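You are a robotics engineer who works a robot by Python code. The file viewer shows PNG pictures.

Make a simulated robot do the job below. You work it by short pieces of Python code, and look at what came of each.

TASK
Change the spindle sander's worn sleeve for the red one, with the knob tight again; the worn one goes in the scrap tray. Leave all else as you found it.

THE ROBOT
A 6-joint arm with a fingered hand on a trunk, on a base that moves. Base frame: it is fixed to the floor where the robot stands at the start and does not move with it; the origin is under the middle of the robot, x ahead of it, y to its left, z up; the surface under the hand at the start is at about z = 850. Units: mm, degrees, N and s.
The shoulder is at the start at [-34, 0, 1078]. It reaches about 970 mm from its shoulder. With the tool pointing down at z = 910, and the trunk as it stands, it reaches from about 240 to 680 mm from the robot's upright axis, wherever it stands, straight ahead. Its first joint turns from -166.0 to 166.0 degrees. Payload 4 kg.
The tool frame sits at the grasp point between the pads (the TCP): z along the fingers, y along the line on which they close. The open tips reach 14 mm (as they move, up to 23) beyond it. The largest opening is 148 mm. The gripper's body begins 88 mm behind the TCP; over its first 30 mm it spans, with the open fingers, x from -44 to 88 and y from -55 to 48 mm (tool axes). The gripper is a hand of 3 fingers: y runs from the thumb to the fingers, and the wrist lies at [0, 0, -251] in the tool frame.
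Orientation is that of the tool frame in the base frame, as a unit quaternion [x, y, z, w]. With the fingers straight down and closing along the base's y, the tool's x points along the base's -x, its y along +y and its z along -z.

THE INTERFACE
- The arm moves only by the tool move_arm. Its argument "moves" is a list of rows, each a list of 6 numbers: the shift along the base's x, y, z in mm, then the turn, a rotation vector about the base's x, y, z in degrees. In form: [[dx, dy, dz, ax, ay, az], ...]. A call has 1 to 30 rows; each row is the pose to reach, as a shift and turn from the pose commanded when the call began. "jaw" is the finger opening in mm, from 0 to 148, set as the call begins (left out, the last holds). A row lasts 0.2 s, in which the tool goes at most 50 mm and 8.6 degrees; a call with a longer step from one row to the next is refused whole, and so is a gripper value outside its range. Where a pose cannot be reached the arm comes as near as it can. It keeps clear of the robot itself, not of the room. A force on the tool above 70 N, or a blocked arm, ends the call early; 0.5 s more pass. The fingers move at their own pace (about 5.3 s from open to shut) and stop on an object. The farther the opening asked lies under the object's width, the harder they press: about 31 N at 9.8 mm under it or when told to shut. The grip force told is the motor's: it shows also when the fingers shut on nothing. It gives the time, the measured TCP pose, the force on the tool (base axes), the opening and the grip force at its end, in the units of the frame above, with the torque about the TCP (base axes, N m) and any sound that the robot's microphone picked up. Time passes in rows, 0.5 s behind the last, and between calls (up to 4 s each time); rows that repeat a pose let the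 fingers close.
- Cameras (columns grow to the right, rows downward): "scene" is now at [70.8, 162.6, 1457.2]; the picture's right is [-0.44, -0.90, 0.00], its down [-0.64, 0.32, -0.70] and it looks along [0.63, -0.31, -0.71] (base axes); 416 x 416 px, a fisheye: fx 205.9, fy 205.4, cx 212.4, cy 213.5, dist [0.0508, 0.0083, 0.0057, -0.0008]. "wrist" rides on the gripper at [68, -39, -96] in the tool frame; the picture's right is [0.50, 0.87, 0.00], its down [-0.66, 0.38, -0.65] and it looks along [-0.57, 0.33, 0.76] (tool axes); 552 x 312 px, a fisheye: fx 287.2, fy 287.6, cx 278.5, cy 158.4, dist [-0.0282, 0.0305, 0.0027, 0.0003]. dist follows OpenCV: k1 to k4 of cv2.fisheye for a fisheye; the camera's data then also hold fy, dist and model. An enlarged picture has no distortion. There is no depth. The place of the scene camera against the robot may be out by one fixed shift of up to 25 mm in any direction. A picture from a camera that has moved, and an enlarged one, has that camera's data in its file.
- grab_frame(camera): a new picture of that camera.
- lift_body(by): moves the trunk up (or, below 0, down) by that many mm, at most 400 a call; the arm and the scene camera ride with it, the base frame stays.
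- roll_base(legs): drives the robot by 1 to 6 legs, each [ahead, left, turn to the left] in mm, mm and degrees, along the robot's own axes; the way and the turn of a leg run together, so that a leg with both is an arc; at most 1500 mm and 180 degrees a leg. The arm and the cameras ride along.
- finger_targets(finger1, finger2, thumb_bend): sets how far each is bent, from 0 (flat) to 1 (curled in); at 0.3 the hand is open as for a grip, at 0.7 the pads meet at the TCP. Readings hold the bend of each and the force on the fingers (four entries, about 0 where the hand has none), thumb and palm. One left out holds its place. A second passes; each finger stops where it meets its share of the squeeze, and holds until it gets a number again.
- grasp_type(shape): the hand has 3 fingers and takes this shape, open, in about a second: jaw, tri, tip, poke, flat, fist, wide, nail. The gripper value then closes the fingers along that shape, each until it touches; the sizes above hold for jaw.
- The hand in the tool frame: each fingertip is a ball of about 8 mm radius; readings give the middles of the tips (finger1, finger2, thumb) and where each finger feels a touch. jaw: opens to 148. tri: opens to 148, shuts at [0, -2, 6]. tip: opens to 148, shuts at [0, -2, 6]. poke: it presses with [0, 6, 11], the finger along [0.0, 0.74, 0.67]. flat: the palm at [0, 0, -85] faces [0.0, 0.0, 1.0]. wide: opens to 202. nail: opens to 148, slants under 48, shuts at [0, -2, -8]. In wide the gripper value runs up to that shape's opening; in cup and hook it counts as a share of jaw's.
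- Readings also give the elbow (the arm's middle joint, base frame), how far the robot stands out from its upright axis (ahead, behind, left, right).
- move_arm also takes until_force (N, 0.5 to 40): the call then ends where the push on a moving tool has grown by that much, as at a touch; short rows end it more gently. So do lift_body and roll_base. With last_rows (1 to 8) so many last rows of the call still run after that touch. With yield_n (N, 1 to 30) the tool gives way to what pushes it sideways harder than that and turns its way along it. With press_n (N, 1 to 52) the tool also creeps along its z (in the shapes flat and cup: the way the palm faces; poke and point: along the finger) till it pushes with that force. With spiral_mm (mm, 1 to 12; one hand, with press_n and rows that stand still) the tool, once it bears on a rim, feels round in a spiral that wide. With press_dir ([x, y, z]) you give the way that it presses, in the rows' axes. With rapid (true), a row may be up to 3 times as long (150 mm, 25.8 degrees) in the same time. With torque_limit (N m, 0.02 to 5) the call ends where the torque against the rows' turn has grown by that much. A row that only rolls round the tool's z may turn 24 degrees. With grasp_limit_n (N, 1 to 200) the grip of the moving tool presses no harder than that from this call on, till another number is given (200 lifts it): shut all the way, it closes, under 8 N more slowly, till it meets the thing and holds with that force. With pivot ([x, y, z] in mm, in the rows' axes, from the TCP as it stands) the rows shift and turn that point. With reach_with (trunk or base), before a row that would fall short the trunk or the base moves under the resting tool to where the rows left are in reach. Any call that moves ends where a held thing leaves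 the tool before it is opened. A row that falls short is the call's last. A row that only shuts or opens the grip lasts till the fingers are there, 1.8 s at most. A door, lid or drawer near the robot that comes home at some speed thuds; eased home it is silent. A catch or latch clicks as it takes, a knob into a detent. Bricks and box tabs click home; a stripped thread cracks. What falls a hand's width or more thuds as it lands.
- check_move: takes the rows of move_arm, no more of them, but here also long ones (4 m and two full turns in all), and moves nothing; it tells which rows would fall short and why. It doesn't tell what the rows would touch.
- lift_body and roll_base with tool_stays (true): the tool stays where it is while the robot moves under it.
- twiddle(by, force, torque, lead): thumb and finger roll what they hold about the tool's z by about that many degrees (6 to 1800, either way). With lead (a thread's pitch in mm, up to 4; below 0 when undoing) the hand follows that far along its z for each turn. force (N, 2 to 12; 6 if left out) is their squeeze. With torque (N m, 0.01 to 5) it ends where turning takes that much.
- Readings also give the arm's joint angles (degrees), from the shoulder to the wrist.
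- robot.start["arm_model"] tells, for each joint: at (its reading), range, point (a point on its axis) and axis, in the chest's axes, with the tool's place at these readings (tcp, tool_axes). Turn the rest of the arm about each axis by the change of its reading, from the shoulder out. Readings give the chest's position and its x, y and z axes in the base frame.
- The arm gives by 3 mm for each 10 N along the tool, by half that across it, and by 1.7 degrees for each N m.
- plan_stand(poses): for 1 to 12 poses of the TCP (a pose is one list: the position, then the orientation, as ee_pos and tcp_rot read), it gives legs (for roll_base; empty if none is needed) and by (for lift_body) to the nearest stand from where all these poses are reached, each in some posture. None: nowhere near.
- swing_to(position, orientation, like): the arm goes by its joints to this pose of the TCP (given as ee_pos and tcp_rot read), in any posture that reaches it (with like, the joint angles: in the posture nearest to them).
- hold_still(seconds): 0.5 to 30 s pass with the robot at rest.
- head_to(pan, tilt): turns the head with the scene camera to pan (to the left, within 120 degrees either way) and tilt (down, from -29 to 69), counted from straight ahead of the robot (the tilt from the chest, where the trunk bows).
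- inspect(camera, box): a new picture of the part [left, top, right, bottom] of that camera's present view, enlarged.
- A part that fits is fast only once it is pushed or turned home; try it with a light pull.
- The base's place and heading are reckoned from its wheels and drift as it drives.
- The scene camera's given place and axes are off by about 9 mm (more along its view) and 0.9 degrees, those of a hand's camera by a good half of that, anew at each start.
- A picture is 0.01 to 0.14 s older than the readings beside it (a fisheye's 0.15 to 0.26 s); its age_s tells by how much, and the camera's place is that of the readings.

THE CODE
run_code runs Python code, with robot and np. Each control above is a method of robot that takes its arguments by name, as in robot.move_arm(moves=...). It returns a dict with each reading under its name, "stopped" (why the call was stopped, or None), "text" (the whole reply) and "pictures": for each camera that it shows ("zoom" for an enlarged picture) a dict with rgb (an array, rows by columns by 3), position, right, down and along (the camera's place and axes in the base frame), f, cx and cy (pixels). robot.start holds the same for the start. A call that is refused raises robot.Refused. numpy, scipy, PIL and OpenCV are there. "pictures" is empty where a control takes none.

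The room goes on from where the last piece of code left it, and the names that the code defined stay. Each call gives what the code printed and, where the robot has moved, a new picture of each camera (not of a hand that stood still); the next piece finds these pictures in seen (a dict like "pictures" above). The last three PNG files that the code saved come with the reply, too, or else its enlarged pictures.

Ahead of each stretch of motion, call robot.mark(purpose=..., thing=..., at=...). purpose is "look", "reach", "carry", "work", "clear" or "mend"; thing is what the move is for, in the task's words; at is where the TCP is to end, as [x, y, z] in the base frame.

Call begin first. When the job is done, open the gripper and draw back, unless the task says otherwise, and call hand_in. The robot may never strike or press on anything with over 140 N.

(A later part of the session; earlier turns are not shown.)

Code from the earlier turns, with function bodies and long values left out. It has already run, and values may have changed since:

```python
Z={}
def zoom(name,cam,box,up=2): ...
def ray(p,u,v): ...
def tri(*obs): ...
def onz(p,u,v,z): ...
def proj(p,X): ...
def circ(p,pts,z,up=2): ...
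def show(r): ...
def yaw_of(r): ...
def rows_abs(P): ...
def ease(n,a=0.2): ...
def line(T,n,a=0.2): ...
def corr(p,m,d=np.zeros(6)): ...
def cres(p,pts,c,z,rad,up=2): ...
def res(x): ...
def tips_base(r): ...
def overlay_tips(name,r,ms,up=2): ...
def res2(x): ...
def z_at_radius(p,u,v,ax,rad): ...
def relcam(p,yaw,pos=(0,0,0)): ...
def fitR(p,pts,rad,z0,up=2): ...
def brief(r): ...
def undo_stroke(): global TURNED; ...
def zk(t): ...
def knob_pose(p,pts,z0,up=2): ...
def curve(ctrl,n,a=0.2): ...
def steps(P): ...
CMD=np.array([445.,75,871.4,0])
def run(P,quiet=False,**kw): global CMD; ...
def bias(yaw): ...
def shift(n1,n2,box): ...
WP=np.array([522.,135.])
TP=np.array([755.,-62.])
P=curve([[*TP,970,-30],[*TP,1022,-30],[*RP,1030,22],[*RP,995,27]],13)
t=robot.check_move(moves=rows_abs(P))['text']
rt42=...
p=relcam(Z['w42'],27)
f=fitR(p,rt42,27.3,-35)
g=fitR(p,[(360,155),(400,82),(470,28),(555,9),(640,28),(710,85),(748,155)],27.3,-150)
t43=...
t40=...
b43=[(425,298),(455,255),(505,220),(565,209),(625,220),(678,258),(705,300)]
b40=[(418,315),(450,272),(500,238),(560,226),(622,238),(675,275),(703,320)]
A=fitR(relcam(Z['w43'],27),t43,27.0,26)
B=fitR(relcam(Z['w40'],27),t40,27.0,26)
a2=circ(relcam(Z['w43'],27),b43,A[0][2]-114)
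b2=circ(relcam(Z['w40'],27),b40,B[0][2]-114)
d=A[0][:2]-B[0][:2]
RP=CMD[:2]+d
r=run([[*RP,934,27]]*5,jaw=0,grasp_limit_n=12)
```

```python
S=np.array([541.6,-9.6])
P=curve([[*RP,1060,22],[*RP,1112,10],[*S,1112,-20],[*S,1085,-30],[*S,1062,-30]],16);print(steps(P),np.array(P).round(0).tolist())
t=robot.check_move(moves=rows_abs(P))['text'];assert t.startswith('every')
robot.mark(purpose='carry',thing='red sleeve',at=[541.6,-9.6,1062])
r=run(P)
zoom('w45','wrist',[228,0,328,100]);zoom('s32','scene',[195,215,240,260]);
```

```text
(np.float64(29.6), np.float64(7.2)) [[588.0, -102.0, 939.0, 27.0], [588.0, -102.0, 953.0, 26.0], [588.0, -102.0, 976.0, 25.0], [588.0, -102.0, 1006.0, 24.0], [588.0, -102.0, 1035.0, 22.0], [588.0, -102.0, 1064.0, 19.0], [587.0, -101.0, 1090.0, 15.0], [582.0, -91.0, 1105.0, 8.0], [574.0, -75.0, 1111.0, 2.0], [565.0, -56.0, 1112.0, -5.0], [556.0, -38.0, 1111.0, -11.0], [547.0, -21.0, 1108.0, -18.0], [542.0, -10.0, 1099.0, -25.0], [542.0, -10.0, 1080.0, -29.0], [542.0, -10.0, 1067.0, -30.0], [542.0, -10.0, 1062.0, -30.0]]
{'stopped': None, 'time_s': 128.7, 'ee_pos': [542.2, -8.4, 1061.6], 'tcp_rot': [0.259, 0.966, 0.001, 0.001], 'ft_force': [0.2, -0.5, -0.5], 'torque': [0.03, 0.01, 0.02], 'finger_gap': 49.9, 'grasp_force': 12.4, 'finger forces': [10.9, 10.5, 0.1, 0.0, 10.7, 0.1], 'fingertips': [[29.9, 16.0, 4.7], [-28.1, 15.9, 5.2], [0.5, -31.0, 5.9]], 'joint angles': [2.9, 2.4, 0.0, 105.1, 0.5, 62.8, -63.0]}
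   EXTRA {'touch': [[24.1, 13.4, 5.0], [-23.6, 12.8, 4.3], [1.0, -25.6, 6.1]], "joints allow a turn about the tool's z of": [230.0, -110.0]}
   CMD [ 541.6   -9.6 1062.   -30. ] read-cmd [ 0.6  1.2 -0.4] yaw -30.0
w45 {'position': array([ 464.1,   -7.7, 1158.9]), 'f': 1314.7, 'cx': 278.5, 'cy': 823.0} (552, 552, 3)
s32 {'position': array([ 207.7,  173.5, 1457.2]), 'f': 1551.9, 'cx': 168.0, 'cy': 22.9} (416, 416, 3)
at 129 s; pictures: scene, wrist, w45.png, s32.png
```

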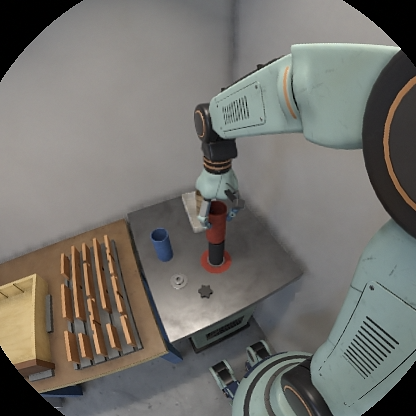

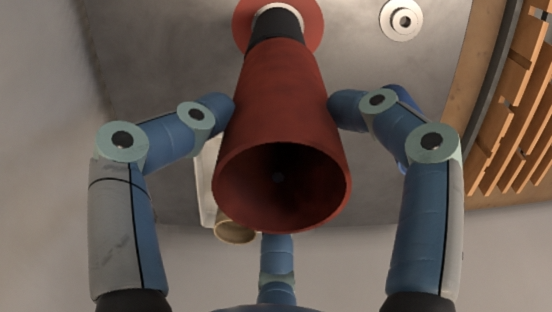

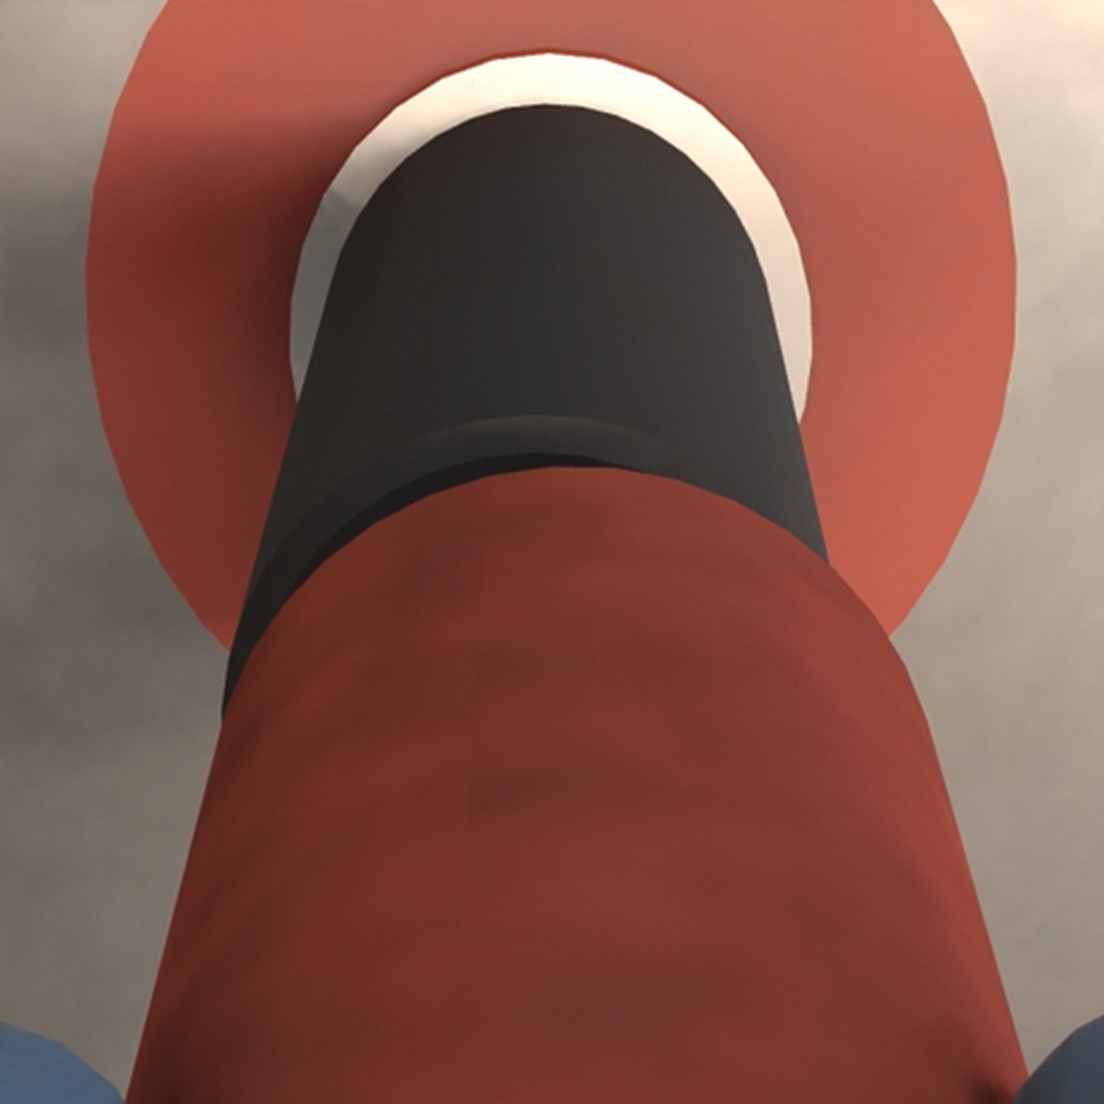

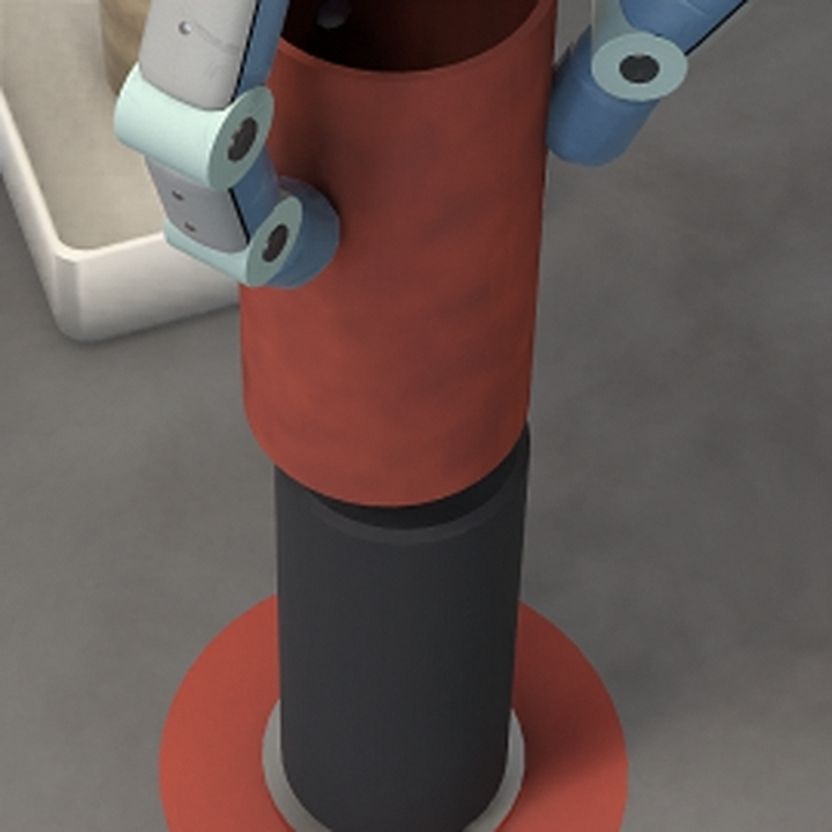

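```python
p=relcam(Z['w45'],-30)
fl=fitR(p,[(298,400),(290,320),(310,220),(370,127),(450,72),(550,53),(660,77),(745,145),(797,235),(812,340),(800,420)],28.9,-210);print('flange',fl)
zf=fl[0][2]
print('drum foot',circ(p,[(338,260),(380,180),(460,120),(548,104),(640,124),(720,188),(762,270)],zf))
for dz in (110,112,114): print('chamfer low',dz,circ(p,[(262,575),(320,497),(400,445),(470,421),(535,415),(600,422),(660,440)],zf+dz))
for dz in (114,115,116): print('chamfer top',dz,circ(p,[(300,570),(350,518),(420,474),(480,457),(535,453),(600,459)],zf+dz))
sb=[(230,700),(270,620),(350,540),(460,484),(575,466),(700,487),(800,540),(880,620),(922,705)]
print('sleeve',fitR(p,sb,27.3,-89),circ(p,sb,-89))
q=Z['s32']
print('scene drum',circ(q,[(276,465),(300,508),(345,535),(402,545),(460,532),(505,498),(528,450)],958),'sleeve',circ(q,[(244,400),(262,450),(310,490),(385,507),(450,494),(505,457),(529,405)],958+11))
```

```text
flange (array([  -0.22,   -0.74, -214.83]), np.float64(0.21))
drum foot (array([ 0.5, -1.1, 25. ]), 0.17)
chamfer low 110 (array([ 0.9, -1.3, 24.6]), 0.1)
chamfer low 112 (array([ 0.1, -1.3, 24.4]), 0.1)
chamfer low 114 (array([-0.7, -1.3, 24.2]), 0.1)
chamfer top 114 (array([ 0.2, -1.3, 22.5]), 0.07)
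chamfer top 115 (array([-0.2, -1.3, 22.4]), 0.07)
chamfer top 116 (array([-0.6, -1.3, 22.3]), 0.07)
sleeve (array([  2.18,   1.67, -87.89]), np.float64(0.09)) (array([ 2.7,  1.7, 27.5]), 0.09)
scene drum (array([541.8,  -4. ,  25.6]), 0.31) sleeve (array([546.4,  -3.3,  28.4]), 0.28)
at 129 s; pictures: none, as the robot has not moved
```

```python
S=CMD[:2]+[-1.6,-2.9]
robot.mark(purpose='carry',thing='red sleeve',at=[*map(float,S),1030])
P=[[*(CMD[:2]*.4+S*.6),1061,-30],[*S,1059,-30]]+[[*S,z,-30] for z in (1057,1055,1053,1051,1048,1044,1040,1035,1030)]
r=run(P,until_force=8)
zoom('w46','wrist',[170,0,385,250]);zoom('s33','scene',[190,210,250,270]);
```

```text
{'stopped': None, 'time_s': 131.4, 'ee_pos': [540.8, -14.1, 1031.8], 'tcp_rot': [0.258, 0.966, 0.002, 0.002], 'ft_force': [0.5, 0.4, 0.0], 'torque': [0.06, -0.03, -0.02], 'finger_gap': 49.7, 'grasp_force': 12.3, 'finger forces': [11.9, 10.3, 0.0, 0.0, 9.5, 0.1], 'fingertips': [[29.9, 16.0, 4.7], [-26.8, 16.3, 5.7], [0.5, -31.0, 5.9]], 'joint angles': [3.6, 4.0, 0.0, 108.6, 0.8, 57.8, -64.0]}
   EXTRA {'touch': [[24.7, 14.2, 4.6], [-23.1, 14.8, 6.0], [1.7, -25.8, 5.0]], "joints allow a turn about the tool's z of": [230.0, -100.0]}
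   CMD [ 540.   -12.5 1030.   -30. ] read-cmd [ 0.8 -1.6  1.8] yaw -29.9
w46 {'position': array([ 462.4,  -13.4, 1127.1]), 'f': 548.9, 'cx': 278.3, 'cy': 360.1} (552, 552, 3)
s33 {'position': array([ 207.6,  173.7, 1457.2]), 'f': 1380.1, 'cx': 154.7, 'cy': 23.7} (416, 416, 3)
at 131 s; pictures: scene, wrist, w46.png, s33.png
```

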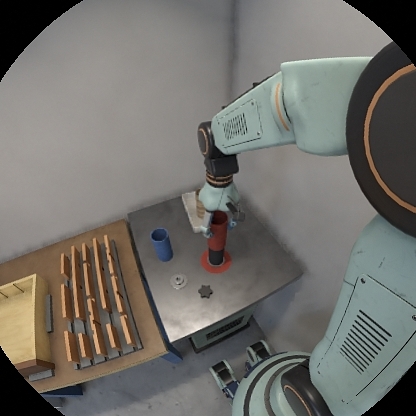

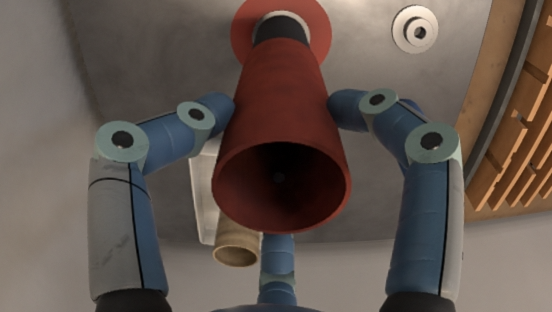

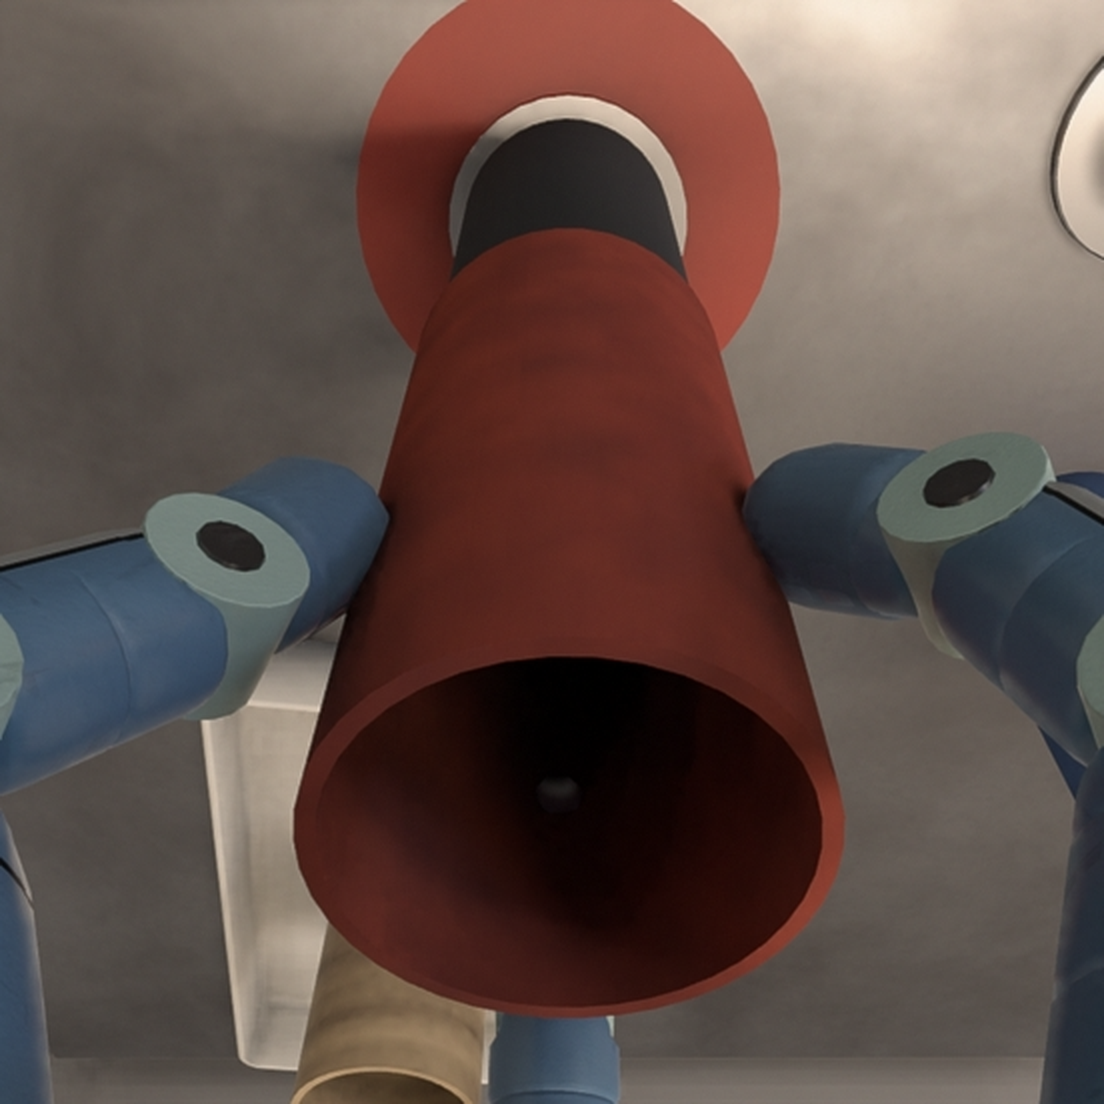

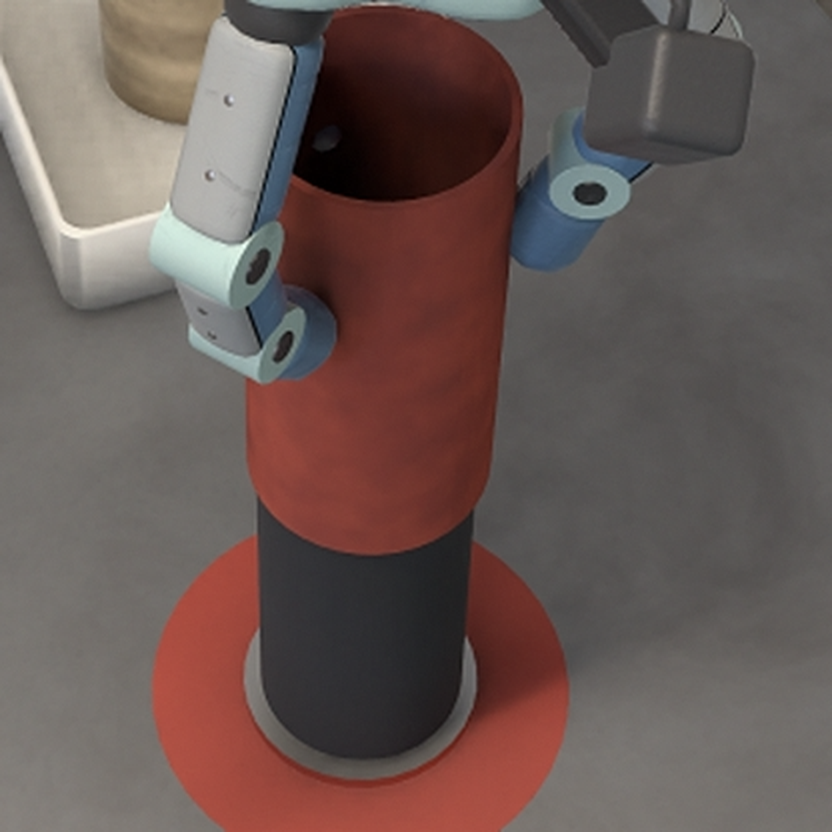

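```python
S=S+[0.4,1.2]
robot.mark(purpose='work',thing='red sleeve',at=[*map(float,S),939])
r=run(line([*S,947,-30],8,0.25),quiet=True);brief(r)
if not r['stopped'] and r['ft_force'][2]<6:
    r=run([[*S,947-1.5*i,-30] for i in range(1,12)],until_force=6)
zoom('w47','wrist',[170,0,385,280]);zoom('s34','scene',[190,220,250,280]);
```

```text
None 133.4 pos [542.1, -11.9, 948.6] F [0.1, -0.2, -0.7] T [-0.02, 0.02, 0.02] gap 49.6 [11.2, 10.1, 0.1, 0.0, 10.4, 0.1] CMD [540.4 -11.3 947.  -30. ] {}
{'stopped': "stopped in row 10: the force on the tool changed by as much as was asked; the commanded pose now lies on the row's line, as far along as the tool got", 'time_s': 135.9, 'ee_pos': [542.6, -11.8, 938.3], 'tcp_rot': [0.258, 0.966, 0.001, 0.002], 'ft_force': [-0.1, 0.3, 1.3], 'torque': [0.04, -0.01, 0.01], 'finger_gap': 49.7, 'grasp_force': 11.6, 'finger forces': [11.6, 10.7, 0.0, 0.0, 11.0, 0.0], 'fingertips': [[29.9, 16.0, 4.7], [-27.9, 15.5, 4.7], [0.5, -31.0, 5.9]], 'joint angles': [3.2, 12.0, 0.0, 114.7, 0.8, 43.7, -63.7]}
   EXTRA {'touch': [[25.2, 14.5, 6.0], [-22.9, 13.8, 5.5], [1.4, -26.2, 6.4]], "joints allow a turn about the tool's z of": [230.0, -110.0], 'stopped in row 10': "the force on the tool changed by as much as was asked; the commanded pose now lies on the row's line, as far along as the tool got"}
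   CMD [540.4 -11.3 938.3 -30. ] read-cmd [ 2.2 -0.5 -0. ] yaw -29.9
w47 {'position': array([ 464.1,  -11.9, 1034. ]), 'f': 486.4, 'cx': 278.0, 'cy': 319.0} (552, 552, 3)
s34 {'position': array([ 207.6,  173.5, 1457.2]), 'f': 1361.3, 'cx': 155.1, 'cy': -43.2} (416, 416, 3)
at 136 s; pictures: scene, wrist, w47.png, s34.png
```

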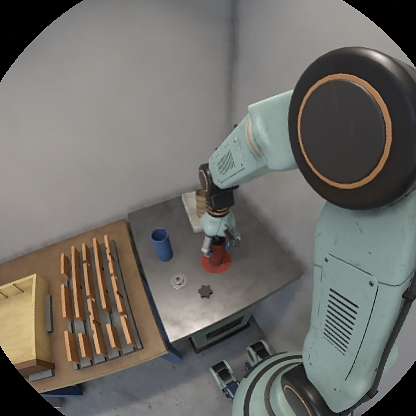

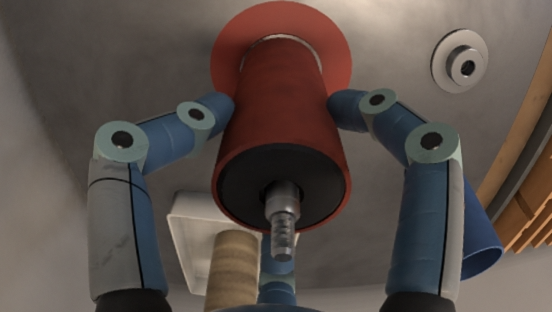

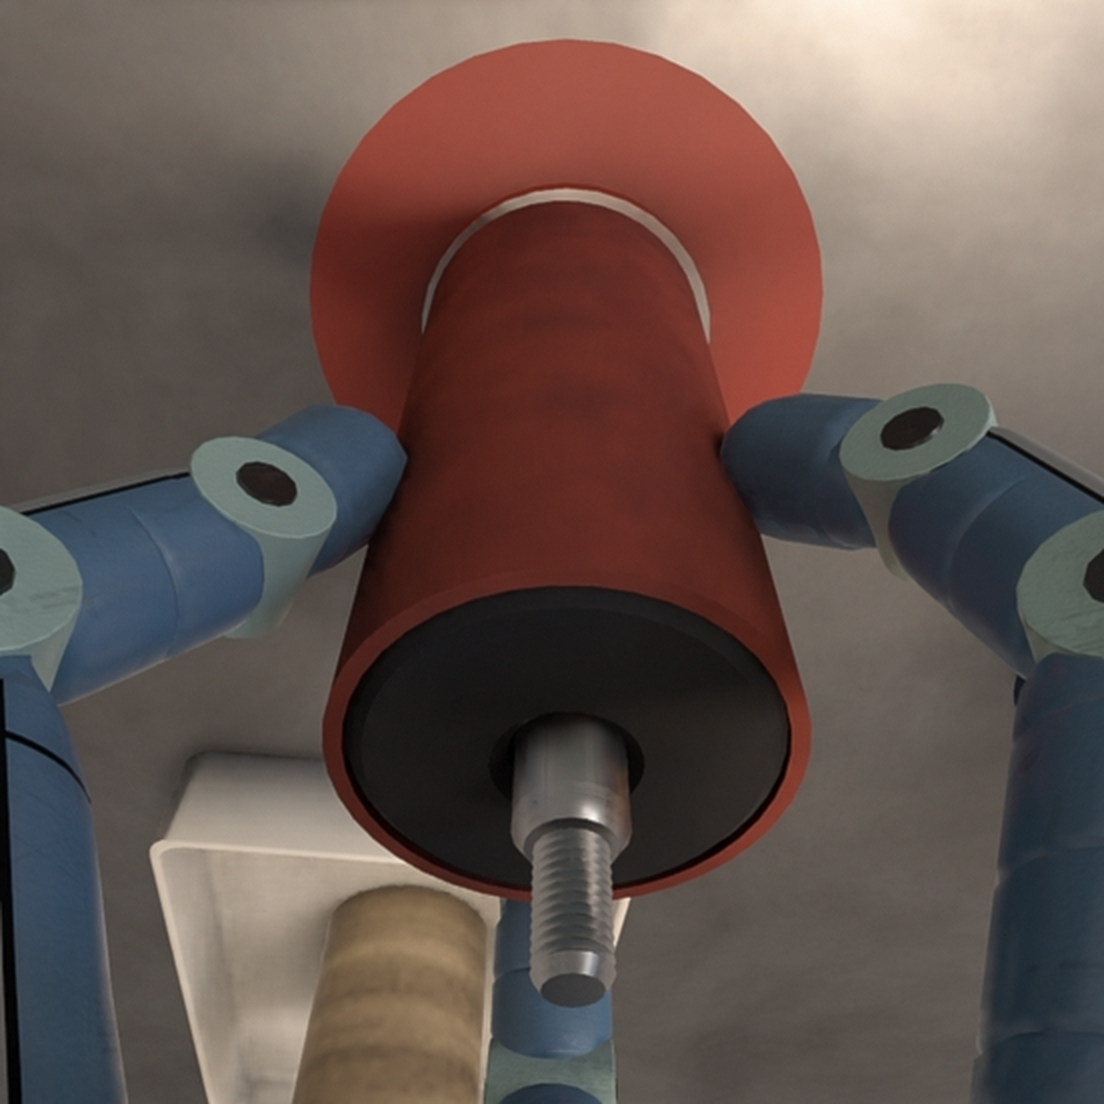

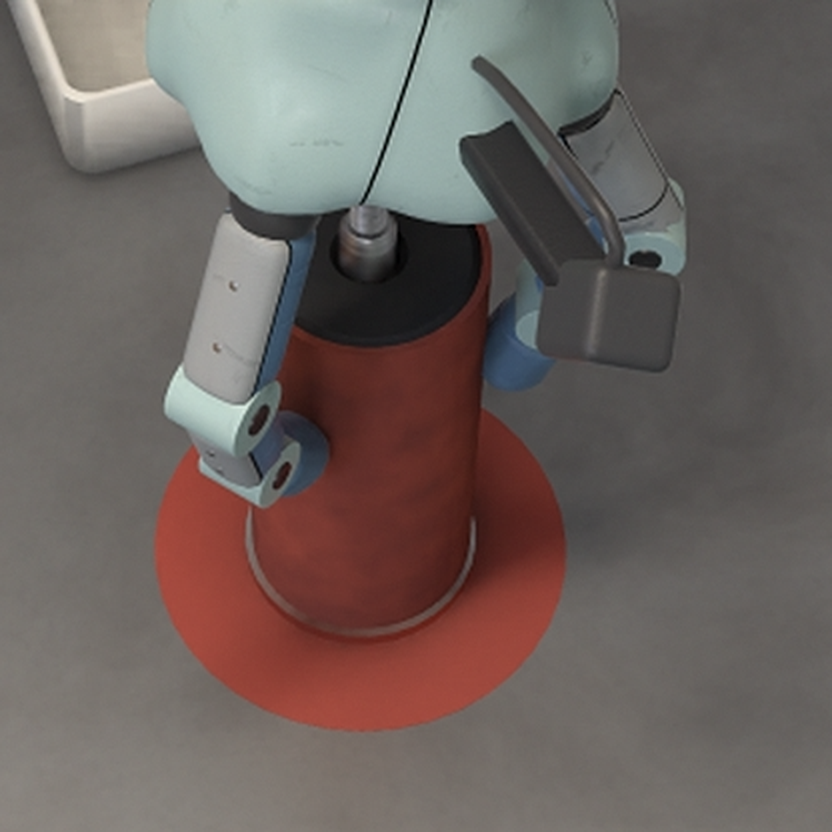

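```python
robot.mark(purpose='clear',thing='red sleeve',at=[540,-5,1035])
r=run([CMD.copy()],jaw=70,quiet=True);brief(r);assert r['finger_gap']>64
r=run(line([*S,1035,-20],6,0.3),jaw=110,quiet=True);brief(r)
robot.mark(purpose='reach',thing='washer',at=[522,135,874])
r=robot.grasp_type(shape='nail');brief(r)
P=curve([[*WP,1040,0],[*WP,970,0],[*WP,874,0]],15);print(steps(P))
r=run(P,jaw=42)
zoom('w48','wrist',[200,40,355,195]);
```

```text
None 136.9 pos [542.2, -11.6, 936.7] F [0.21, 0.12, 0.97] T [-0.06, 0.02, -0.02] gap 70.5 [0.0, 0.1, 0.1, 0.0, 0.1, 0.0] CMD [540.4 -11.3 938.3 -30. ] {}
None 138.5 pos [542.6, -11.3, 1035.0] F [-0.3, -0.6, 0.0] T [0.0, 0.01, 0.01] gap 106.6 [0.0, 0.0, 0.0, 0.0, 0.0, 0.1] CMD [ 540.4  -11.3 1035.   -20. ] {}
None 139.4 pos [542.6, -11.4, 1034.7] F [-0.2, -0.2, 0.6] T [-0.01, 0.01, -0.01] gap 144.0 [0.0, 0.1, 0.1, 0.1, 0.0, 0.1] CMD [ 540.4  -11.3 1035.   -20. ] {}
(np.float64(25.4), np.float64(3.1))
{'stopped': None, 'time_s': 142.8, 'ee_pos': [521.1, 136.8, 872.9], 'tcp_rot': [0.003, 1.0, 0.001, 0.0], 'ft_force': [-0.4, -0.6, 0.2], 'torque': [0.01, -0.01, -0.01], 'finger_gap': 41.8, 'grasp_force': 0.0, 'finger forces': [0.0, 0.1, 0.0, 0.1, 0.0, 0.0], 'fingertips': [[25.2, 14.1, -8.2], [-24.6, 14.0, -7.9], [-0.5, -28.9, -7.3]], 'joint angles': [-17.0, 19.3, 0.0, 117.5, -4.7, 34.1, -68.7]}
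   EXTRA {"joints allow a turn about the tool's z of": [240.0, -100.0]}
   CMD [522. 135. 874.   0.] read-cmd [-0.9  1.8 -1.1] yaw -0.3
w48 {'position': array([454.1,  97.6, 969.4]), 'f': 932.4, 'cx': 279.6, 'cy': 424.9} (552, 552, 3)
at 143 s; pictures: scene, wrist, w48.png
```

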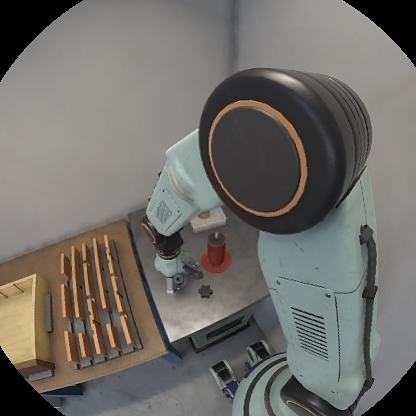

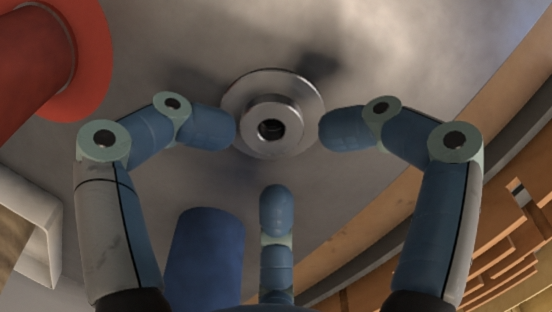

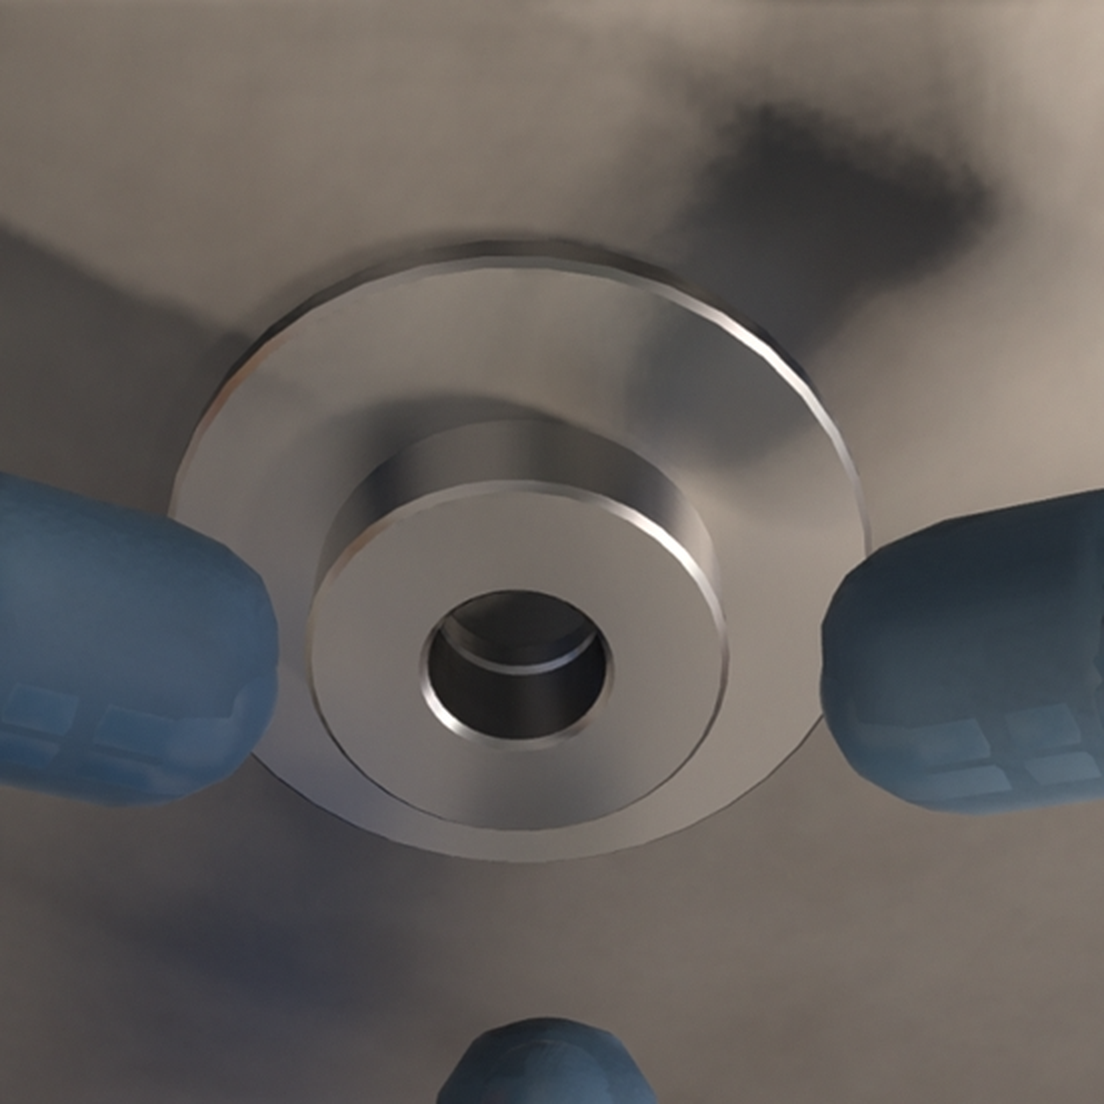

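```python
w48=[(170,510),(200,430),(270,340),(390,277),(520,256),(660,283),(775,352),(845,450),(872,545),(820,718),(750,793),(640,848),(515,863),(390,843),(300,795)]
h48=[(305,650),(330,570),(410,503),(520,479),(630,508),(705,580),(730,660),(700,745),(620,808),(515,830),(410,806),(335,740)]
h34=[(318,550),(372,440),(440,400),(533,380),(630,400),(695,440),(749,560),(725,630),(670,680),(533,703),(400,678),(340,620)]
w34=[(232,283),(290,225),(400,168),(535,149),(680,175),(780,232),(845,297),(853,572),(790,645),(700,697),(400,703),(290,650),(212,555)]
p=relcam(Z['w48'],0);q=relcam(Z['w34'],0)
A=fitR(p,w48,27.6,-22);B=fitR(q,w34,27.6,-3);print(A,B,circ(p,h48,A[0][2]+9.7),circ(q,h34,B[0][2]+9.7))
d=A[0][:2]-B[0][:2];print(d,A[0][2]-B[0][2]);assert np.linalg.norm(d)<3.5
WP2=CMD[:2]+d
robot.mark(purpose='reach',thing='washer',at=[*map(float,WP2),853])
r=run(line([*WP2,858,0],3,0.3),quiet=True);brief(r)
r=run([[*WP2,858-0.9*i,0] for i in range(1,11)],until_force=2.5)
zoom('w49','wrist',[190,70,365,245]);
```

```text
(array([  1.33,  -2.19, -24.41]), np.float64(0.3)) (array([ 0.79, -0.81, -3.63]), np.float64(0.31)) (array([ 1.3, -2.2, 15.7]), 0.14) (array([ 0.9, -0.7, 15.7]), 0.9)
[ 0.54 -1.38] -20.78
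None 143.8 pos [523.3, 135.4, 856.3] F [0.3, 0.8, -0.2] T [-0.01, -0.04, 0.0] gap 41.8 [0.0, 0.0, 0.1, 0.1, 0.0, 0.1] CMD [522.5 133.6 858.    0. ] {}
{'stopped': "stopped in row 6: the force on the tool changed by as much as was asked; the commanded pose now lies on the row's line, as far along as the tool got", 'time_s': 145.5, 'ee_pos': [524.3, 133.8, 853.3], 'tcp_rot': [0.003, 1.0, 0.002, 0.0], 'ft_force': [0.2, 0.7, 1.0], 'torque': [0.01, 0.0, -0.02], 'finger_gap': 41.7, 'grasp_force': 0.0, 'finger forces': [0.5, 0.2, 0.0, 0.0, 0.1, 0.0], 'fingertips': [[25.2, 14.1, -8.2], [-24.6, 14.0, -7.9], [-0.5, -28.9, -7.3]], 'joint angles': [-16.5, 21.8, 0.0, 117.6, -4.9, 31.6, -69.0]}
   EXTRA {'touch': [[22.5, 10.9, 0.0], None, None], "joints allow a turn about the tool's z of": [240.0, -100.0], 'stopped in row 6': "the force on the tool changed by as much as was asked; the commanded pose now lies on the row's line, as far along as the tool got"}
   CMD [522.5 133.6 853.3   0. ] read-cmd [1.8 0.2 0. ] yaw -0.3
w49 {'position': array([455.5,  95. , 949.3]), 'f': 844.4, 'cx': 279.0, 'cy': 278.8} (552, 552, 3)
at 146 s; pictures: scene, wrist, w49.png
```

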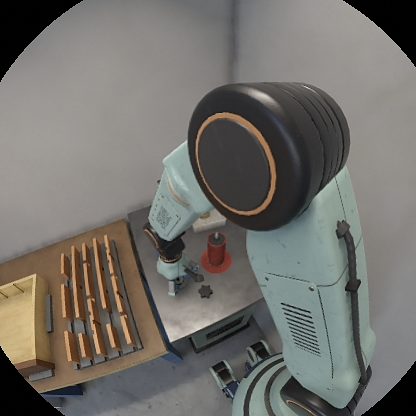

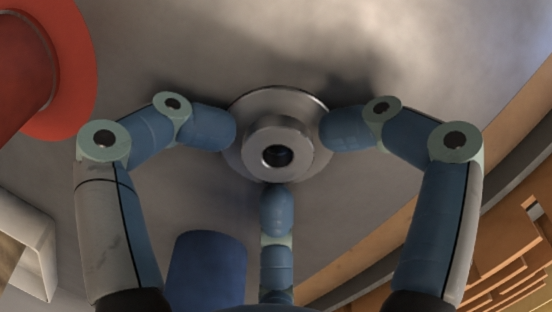

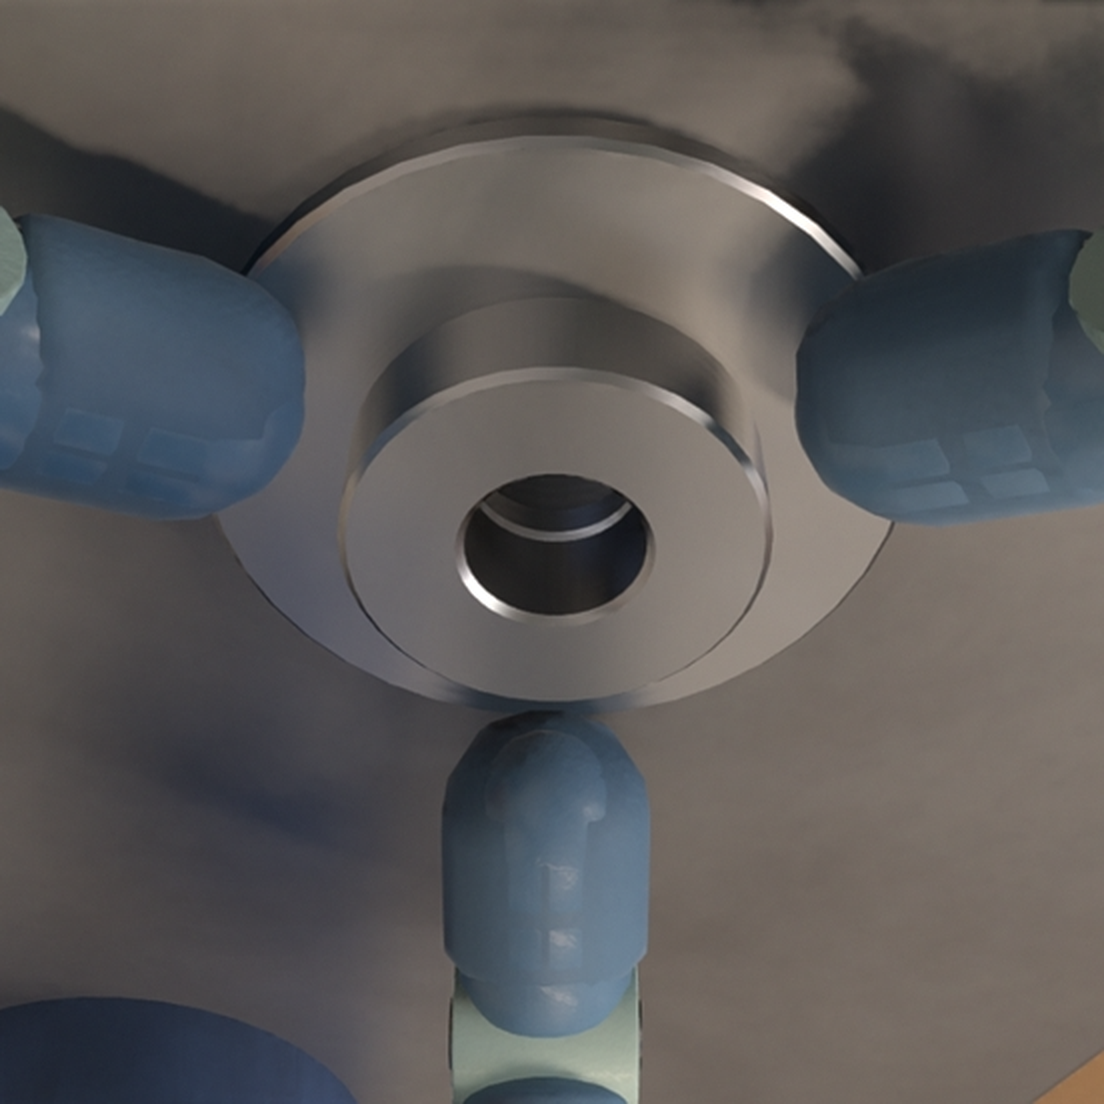

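```python
WP2=WP2+[-1.2,0.4]
r=run([[*WP2,CMD[2],0]]*7,jaw=0,grasp_limit_n=6,press_n=3)
CMD=np.array([*WP2,CMD[2]-1.0,0])
robot.mark(purpose='carry',thing='washer',at=[*map(float,WP2),868])
r=run(line([*WP2,868,0],4,0.25))
zoom('w50','wrist',[190,70,365,245]);
```

```text
{'stopped': None, 'time_s': 147.2, 'ee_pos': [523.0, 134.6, 852.0], 'tcp_rot': [0.003, 1.0, 0.001, 0.0], 'ft_force': [0.6, 0.2, 3.0], 'torque': [-0.04, -0.01, -0.01], 'finger_gap': 29.4, 'grasp_force': 6.5, 'finger forces': [5.7, 5.1, 0.1, 0.0, 5.2, 0.0], 'fingertips': [[18.2, 9.0, -8.8], [-18.6, 10.8, -9.1], [0.1, -23.3, -8.8]], 'joint angles': [-16.6, 21.8, 0.0, 117.8, -5.0, 31.3, -68.8]}
   EXTRA {'mean force': [-0.12, 0.46, 1.64], 'touch': [[14.9, 8.2, -7.9], [-12.3, 7.8, -8.6], [-0.5, -17.3, -7.0]], "joints allow a turn about the tool's z of": [240.0, -100.0]}
   CMD [523.  134.6 852.   -0.3] read-cmd [0. 0. 0.] yaw -0.3
{'stopped': None, 'time_s': 148.3, 'ee_pos': [522.2, 135.3, 868.8], 'tcp_rot': [0.003, 1.0, 0.002, 0.0], 'ft_force': [0.0, 0.9, -1.3], 'torque': [-0.04, 0.02, 0.0], 'finger_gap': 28.6, 'grasp_force': 6.2, 'finger forces': [4.8, 4.3, 0.0, 0.0, 3.5, 0.1], 'fingertips': [[18.2, 9.0, -8.8], [-18.6, 10.8, -9.1], [0.1, -23.3, -8.8]], 'joint angles': [-16.8, 19.8, 0.0, 117.5, -4.7, 33.6, -68.9]}
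   EXTRA {'touch': [[14.1, 6.8, -9.7], [-12.3, 7.8, -9.1], [-0.9, -17.1, -9.3]], "joints allow a turn about the tool's z of": [240.0, -100.0]}
   CMD [521.3 134.  868.    0. ] read-cmd [0.9 1.3 0.8] yaw -0.3
w50 {'position': array([453.4,  96.9, 964.6]), 'f': 844.4, 'cx': 279.0, 'cy': 278.8} (552, 552, 3)
at 148 s; pictures: scene, wrist, w50.png
```

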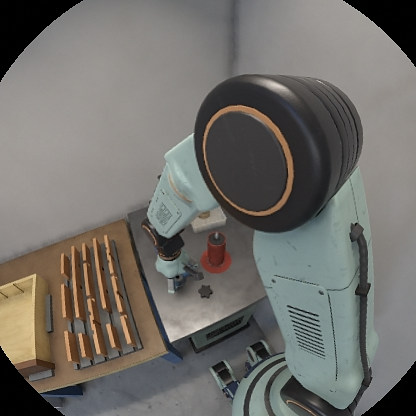

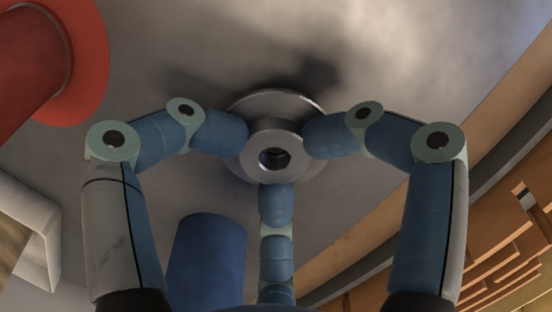

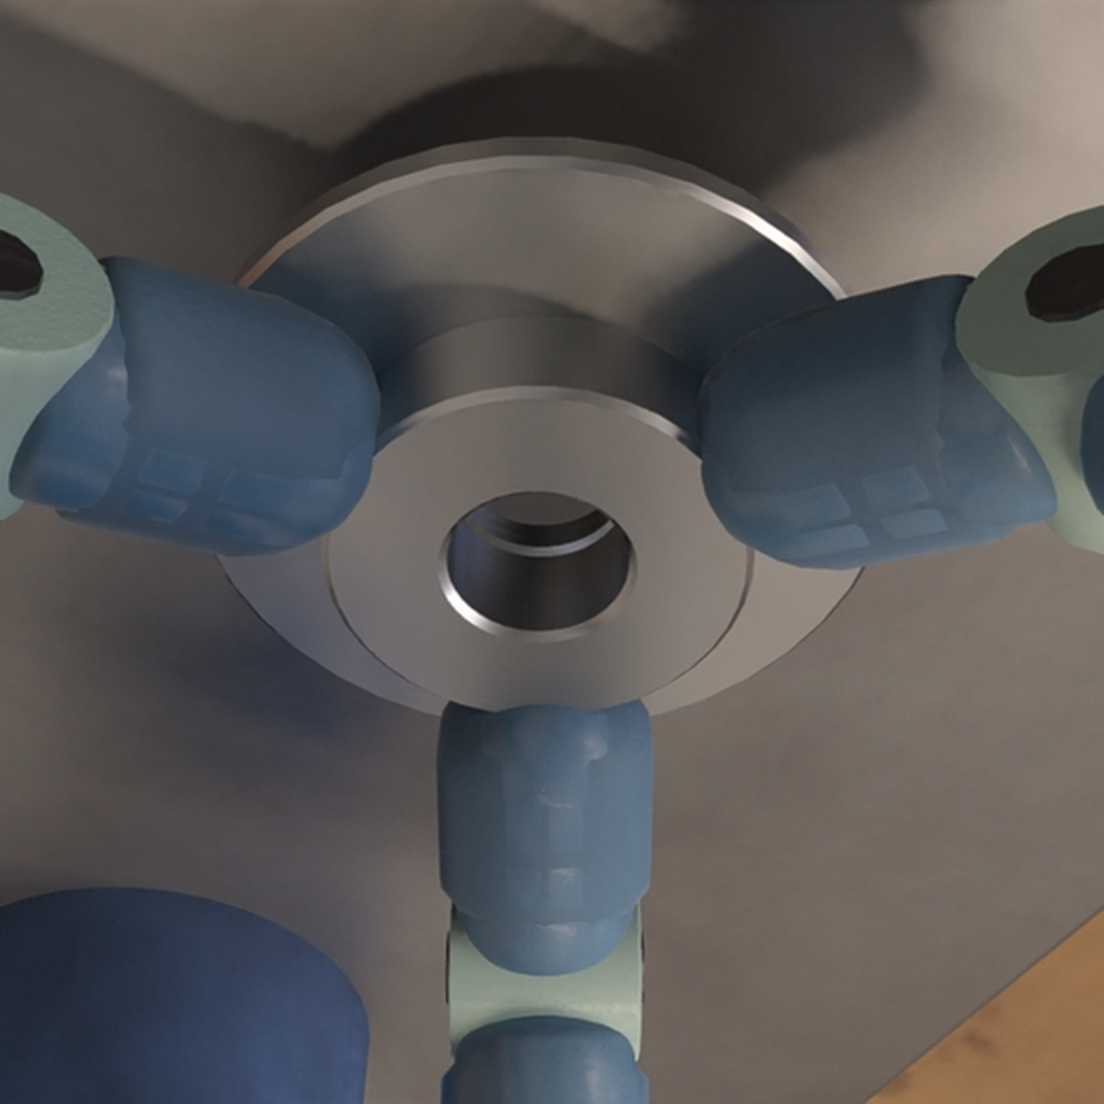

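```python
W=np.array([541.2,-8.7])
robot.mark(purpose='carry',thing='washer',at=[542,-8,1005])
P=curve([[*WP2,960,0],[*WP2,1028,0],[*W,1028,0],[*W,1005,0]],16);print(steps(P));print(np.array(P).round(0)[:,:3].tolist())
r=run(P)
zoom('w51','wrist',[190,0,365,200]);zoom('s35','scene',[195,215,240,260]);
```

```text
(np.float64(23.1), np.float64(0.0))
[[521.0, 134.0, 872.0], [521.0, 134.0, 882.0], [521.0, 134.0, 900.0], [521.0, 134.0, 923.0], [521.0, 134.0, 947.0], [521.0, 134.0, 970.0], [521.0, 134.0, 993.0], [523.0, 126.0, 1013.0], [525.0, 105.0, 1023.0], [528.0, 83.0, 1027.0], [532.0, 60.0, 1028.0], [535.0, 37.0, 1027.0], [538.0, 15.0, 1024.0], [540.0, -2.0, 1017.0], [541.0, -8.0, 1009.0], [541.0, -9.0, 1005.0]]
{'stopped': None, 'time_s': 152.0, 'ee_pos': [543.5, -7.4, 1006.3], 'tcp_rot': [0.003, 1.0, 0.002, 0.0], 'ft_force': [-0.4, 0.2, -1.3], 'torque': [-0.01, 0.01, 0.0], 'finger_gap': 28.5, 'grasp_force': 6.1, 'finger forces': [4.7, 4.2, 0.0, 0.1, 3.4, 0.0], 'fingertips': [[18.0, 10.3, -9.7], [-18.6, 10.8, -9.1], [0.1, -23.3, -8.8]], 'joint angles': [2.8, 6.1, 0.0, 110.0, 0.8, 54.4, -92.7]}
   EXTRA {'touch': [[13.9, 6.3, -9.4], [-11.6, 7.9, -8.8], [-1.5, -16.9, -8.6]], "joints allow a turn about the tool's z of": [260.0, -80.0]}
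   CMD [ 541.2   -8.7 1005.     0. ] read-cmd [2.3 1.3 1.3] yaw -0.3
w51 {'position': array([ 476.1,  -46.8, 1103. ]), 'f': 695.0, 'cx': 278.9, 'cy': 446.9} (552, 552, 3)
s35 {'position': array([ 207.8,  173.6, 1457.2]), 'f': 1551.9, 'cx': 168.0, 'cy': 22.9} (416, 416, 3)
at 152 s; pictures: scene, wrist, w51.png, s35.png
```

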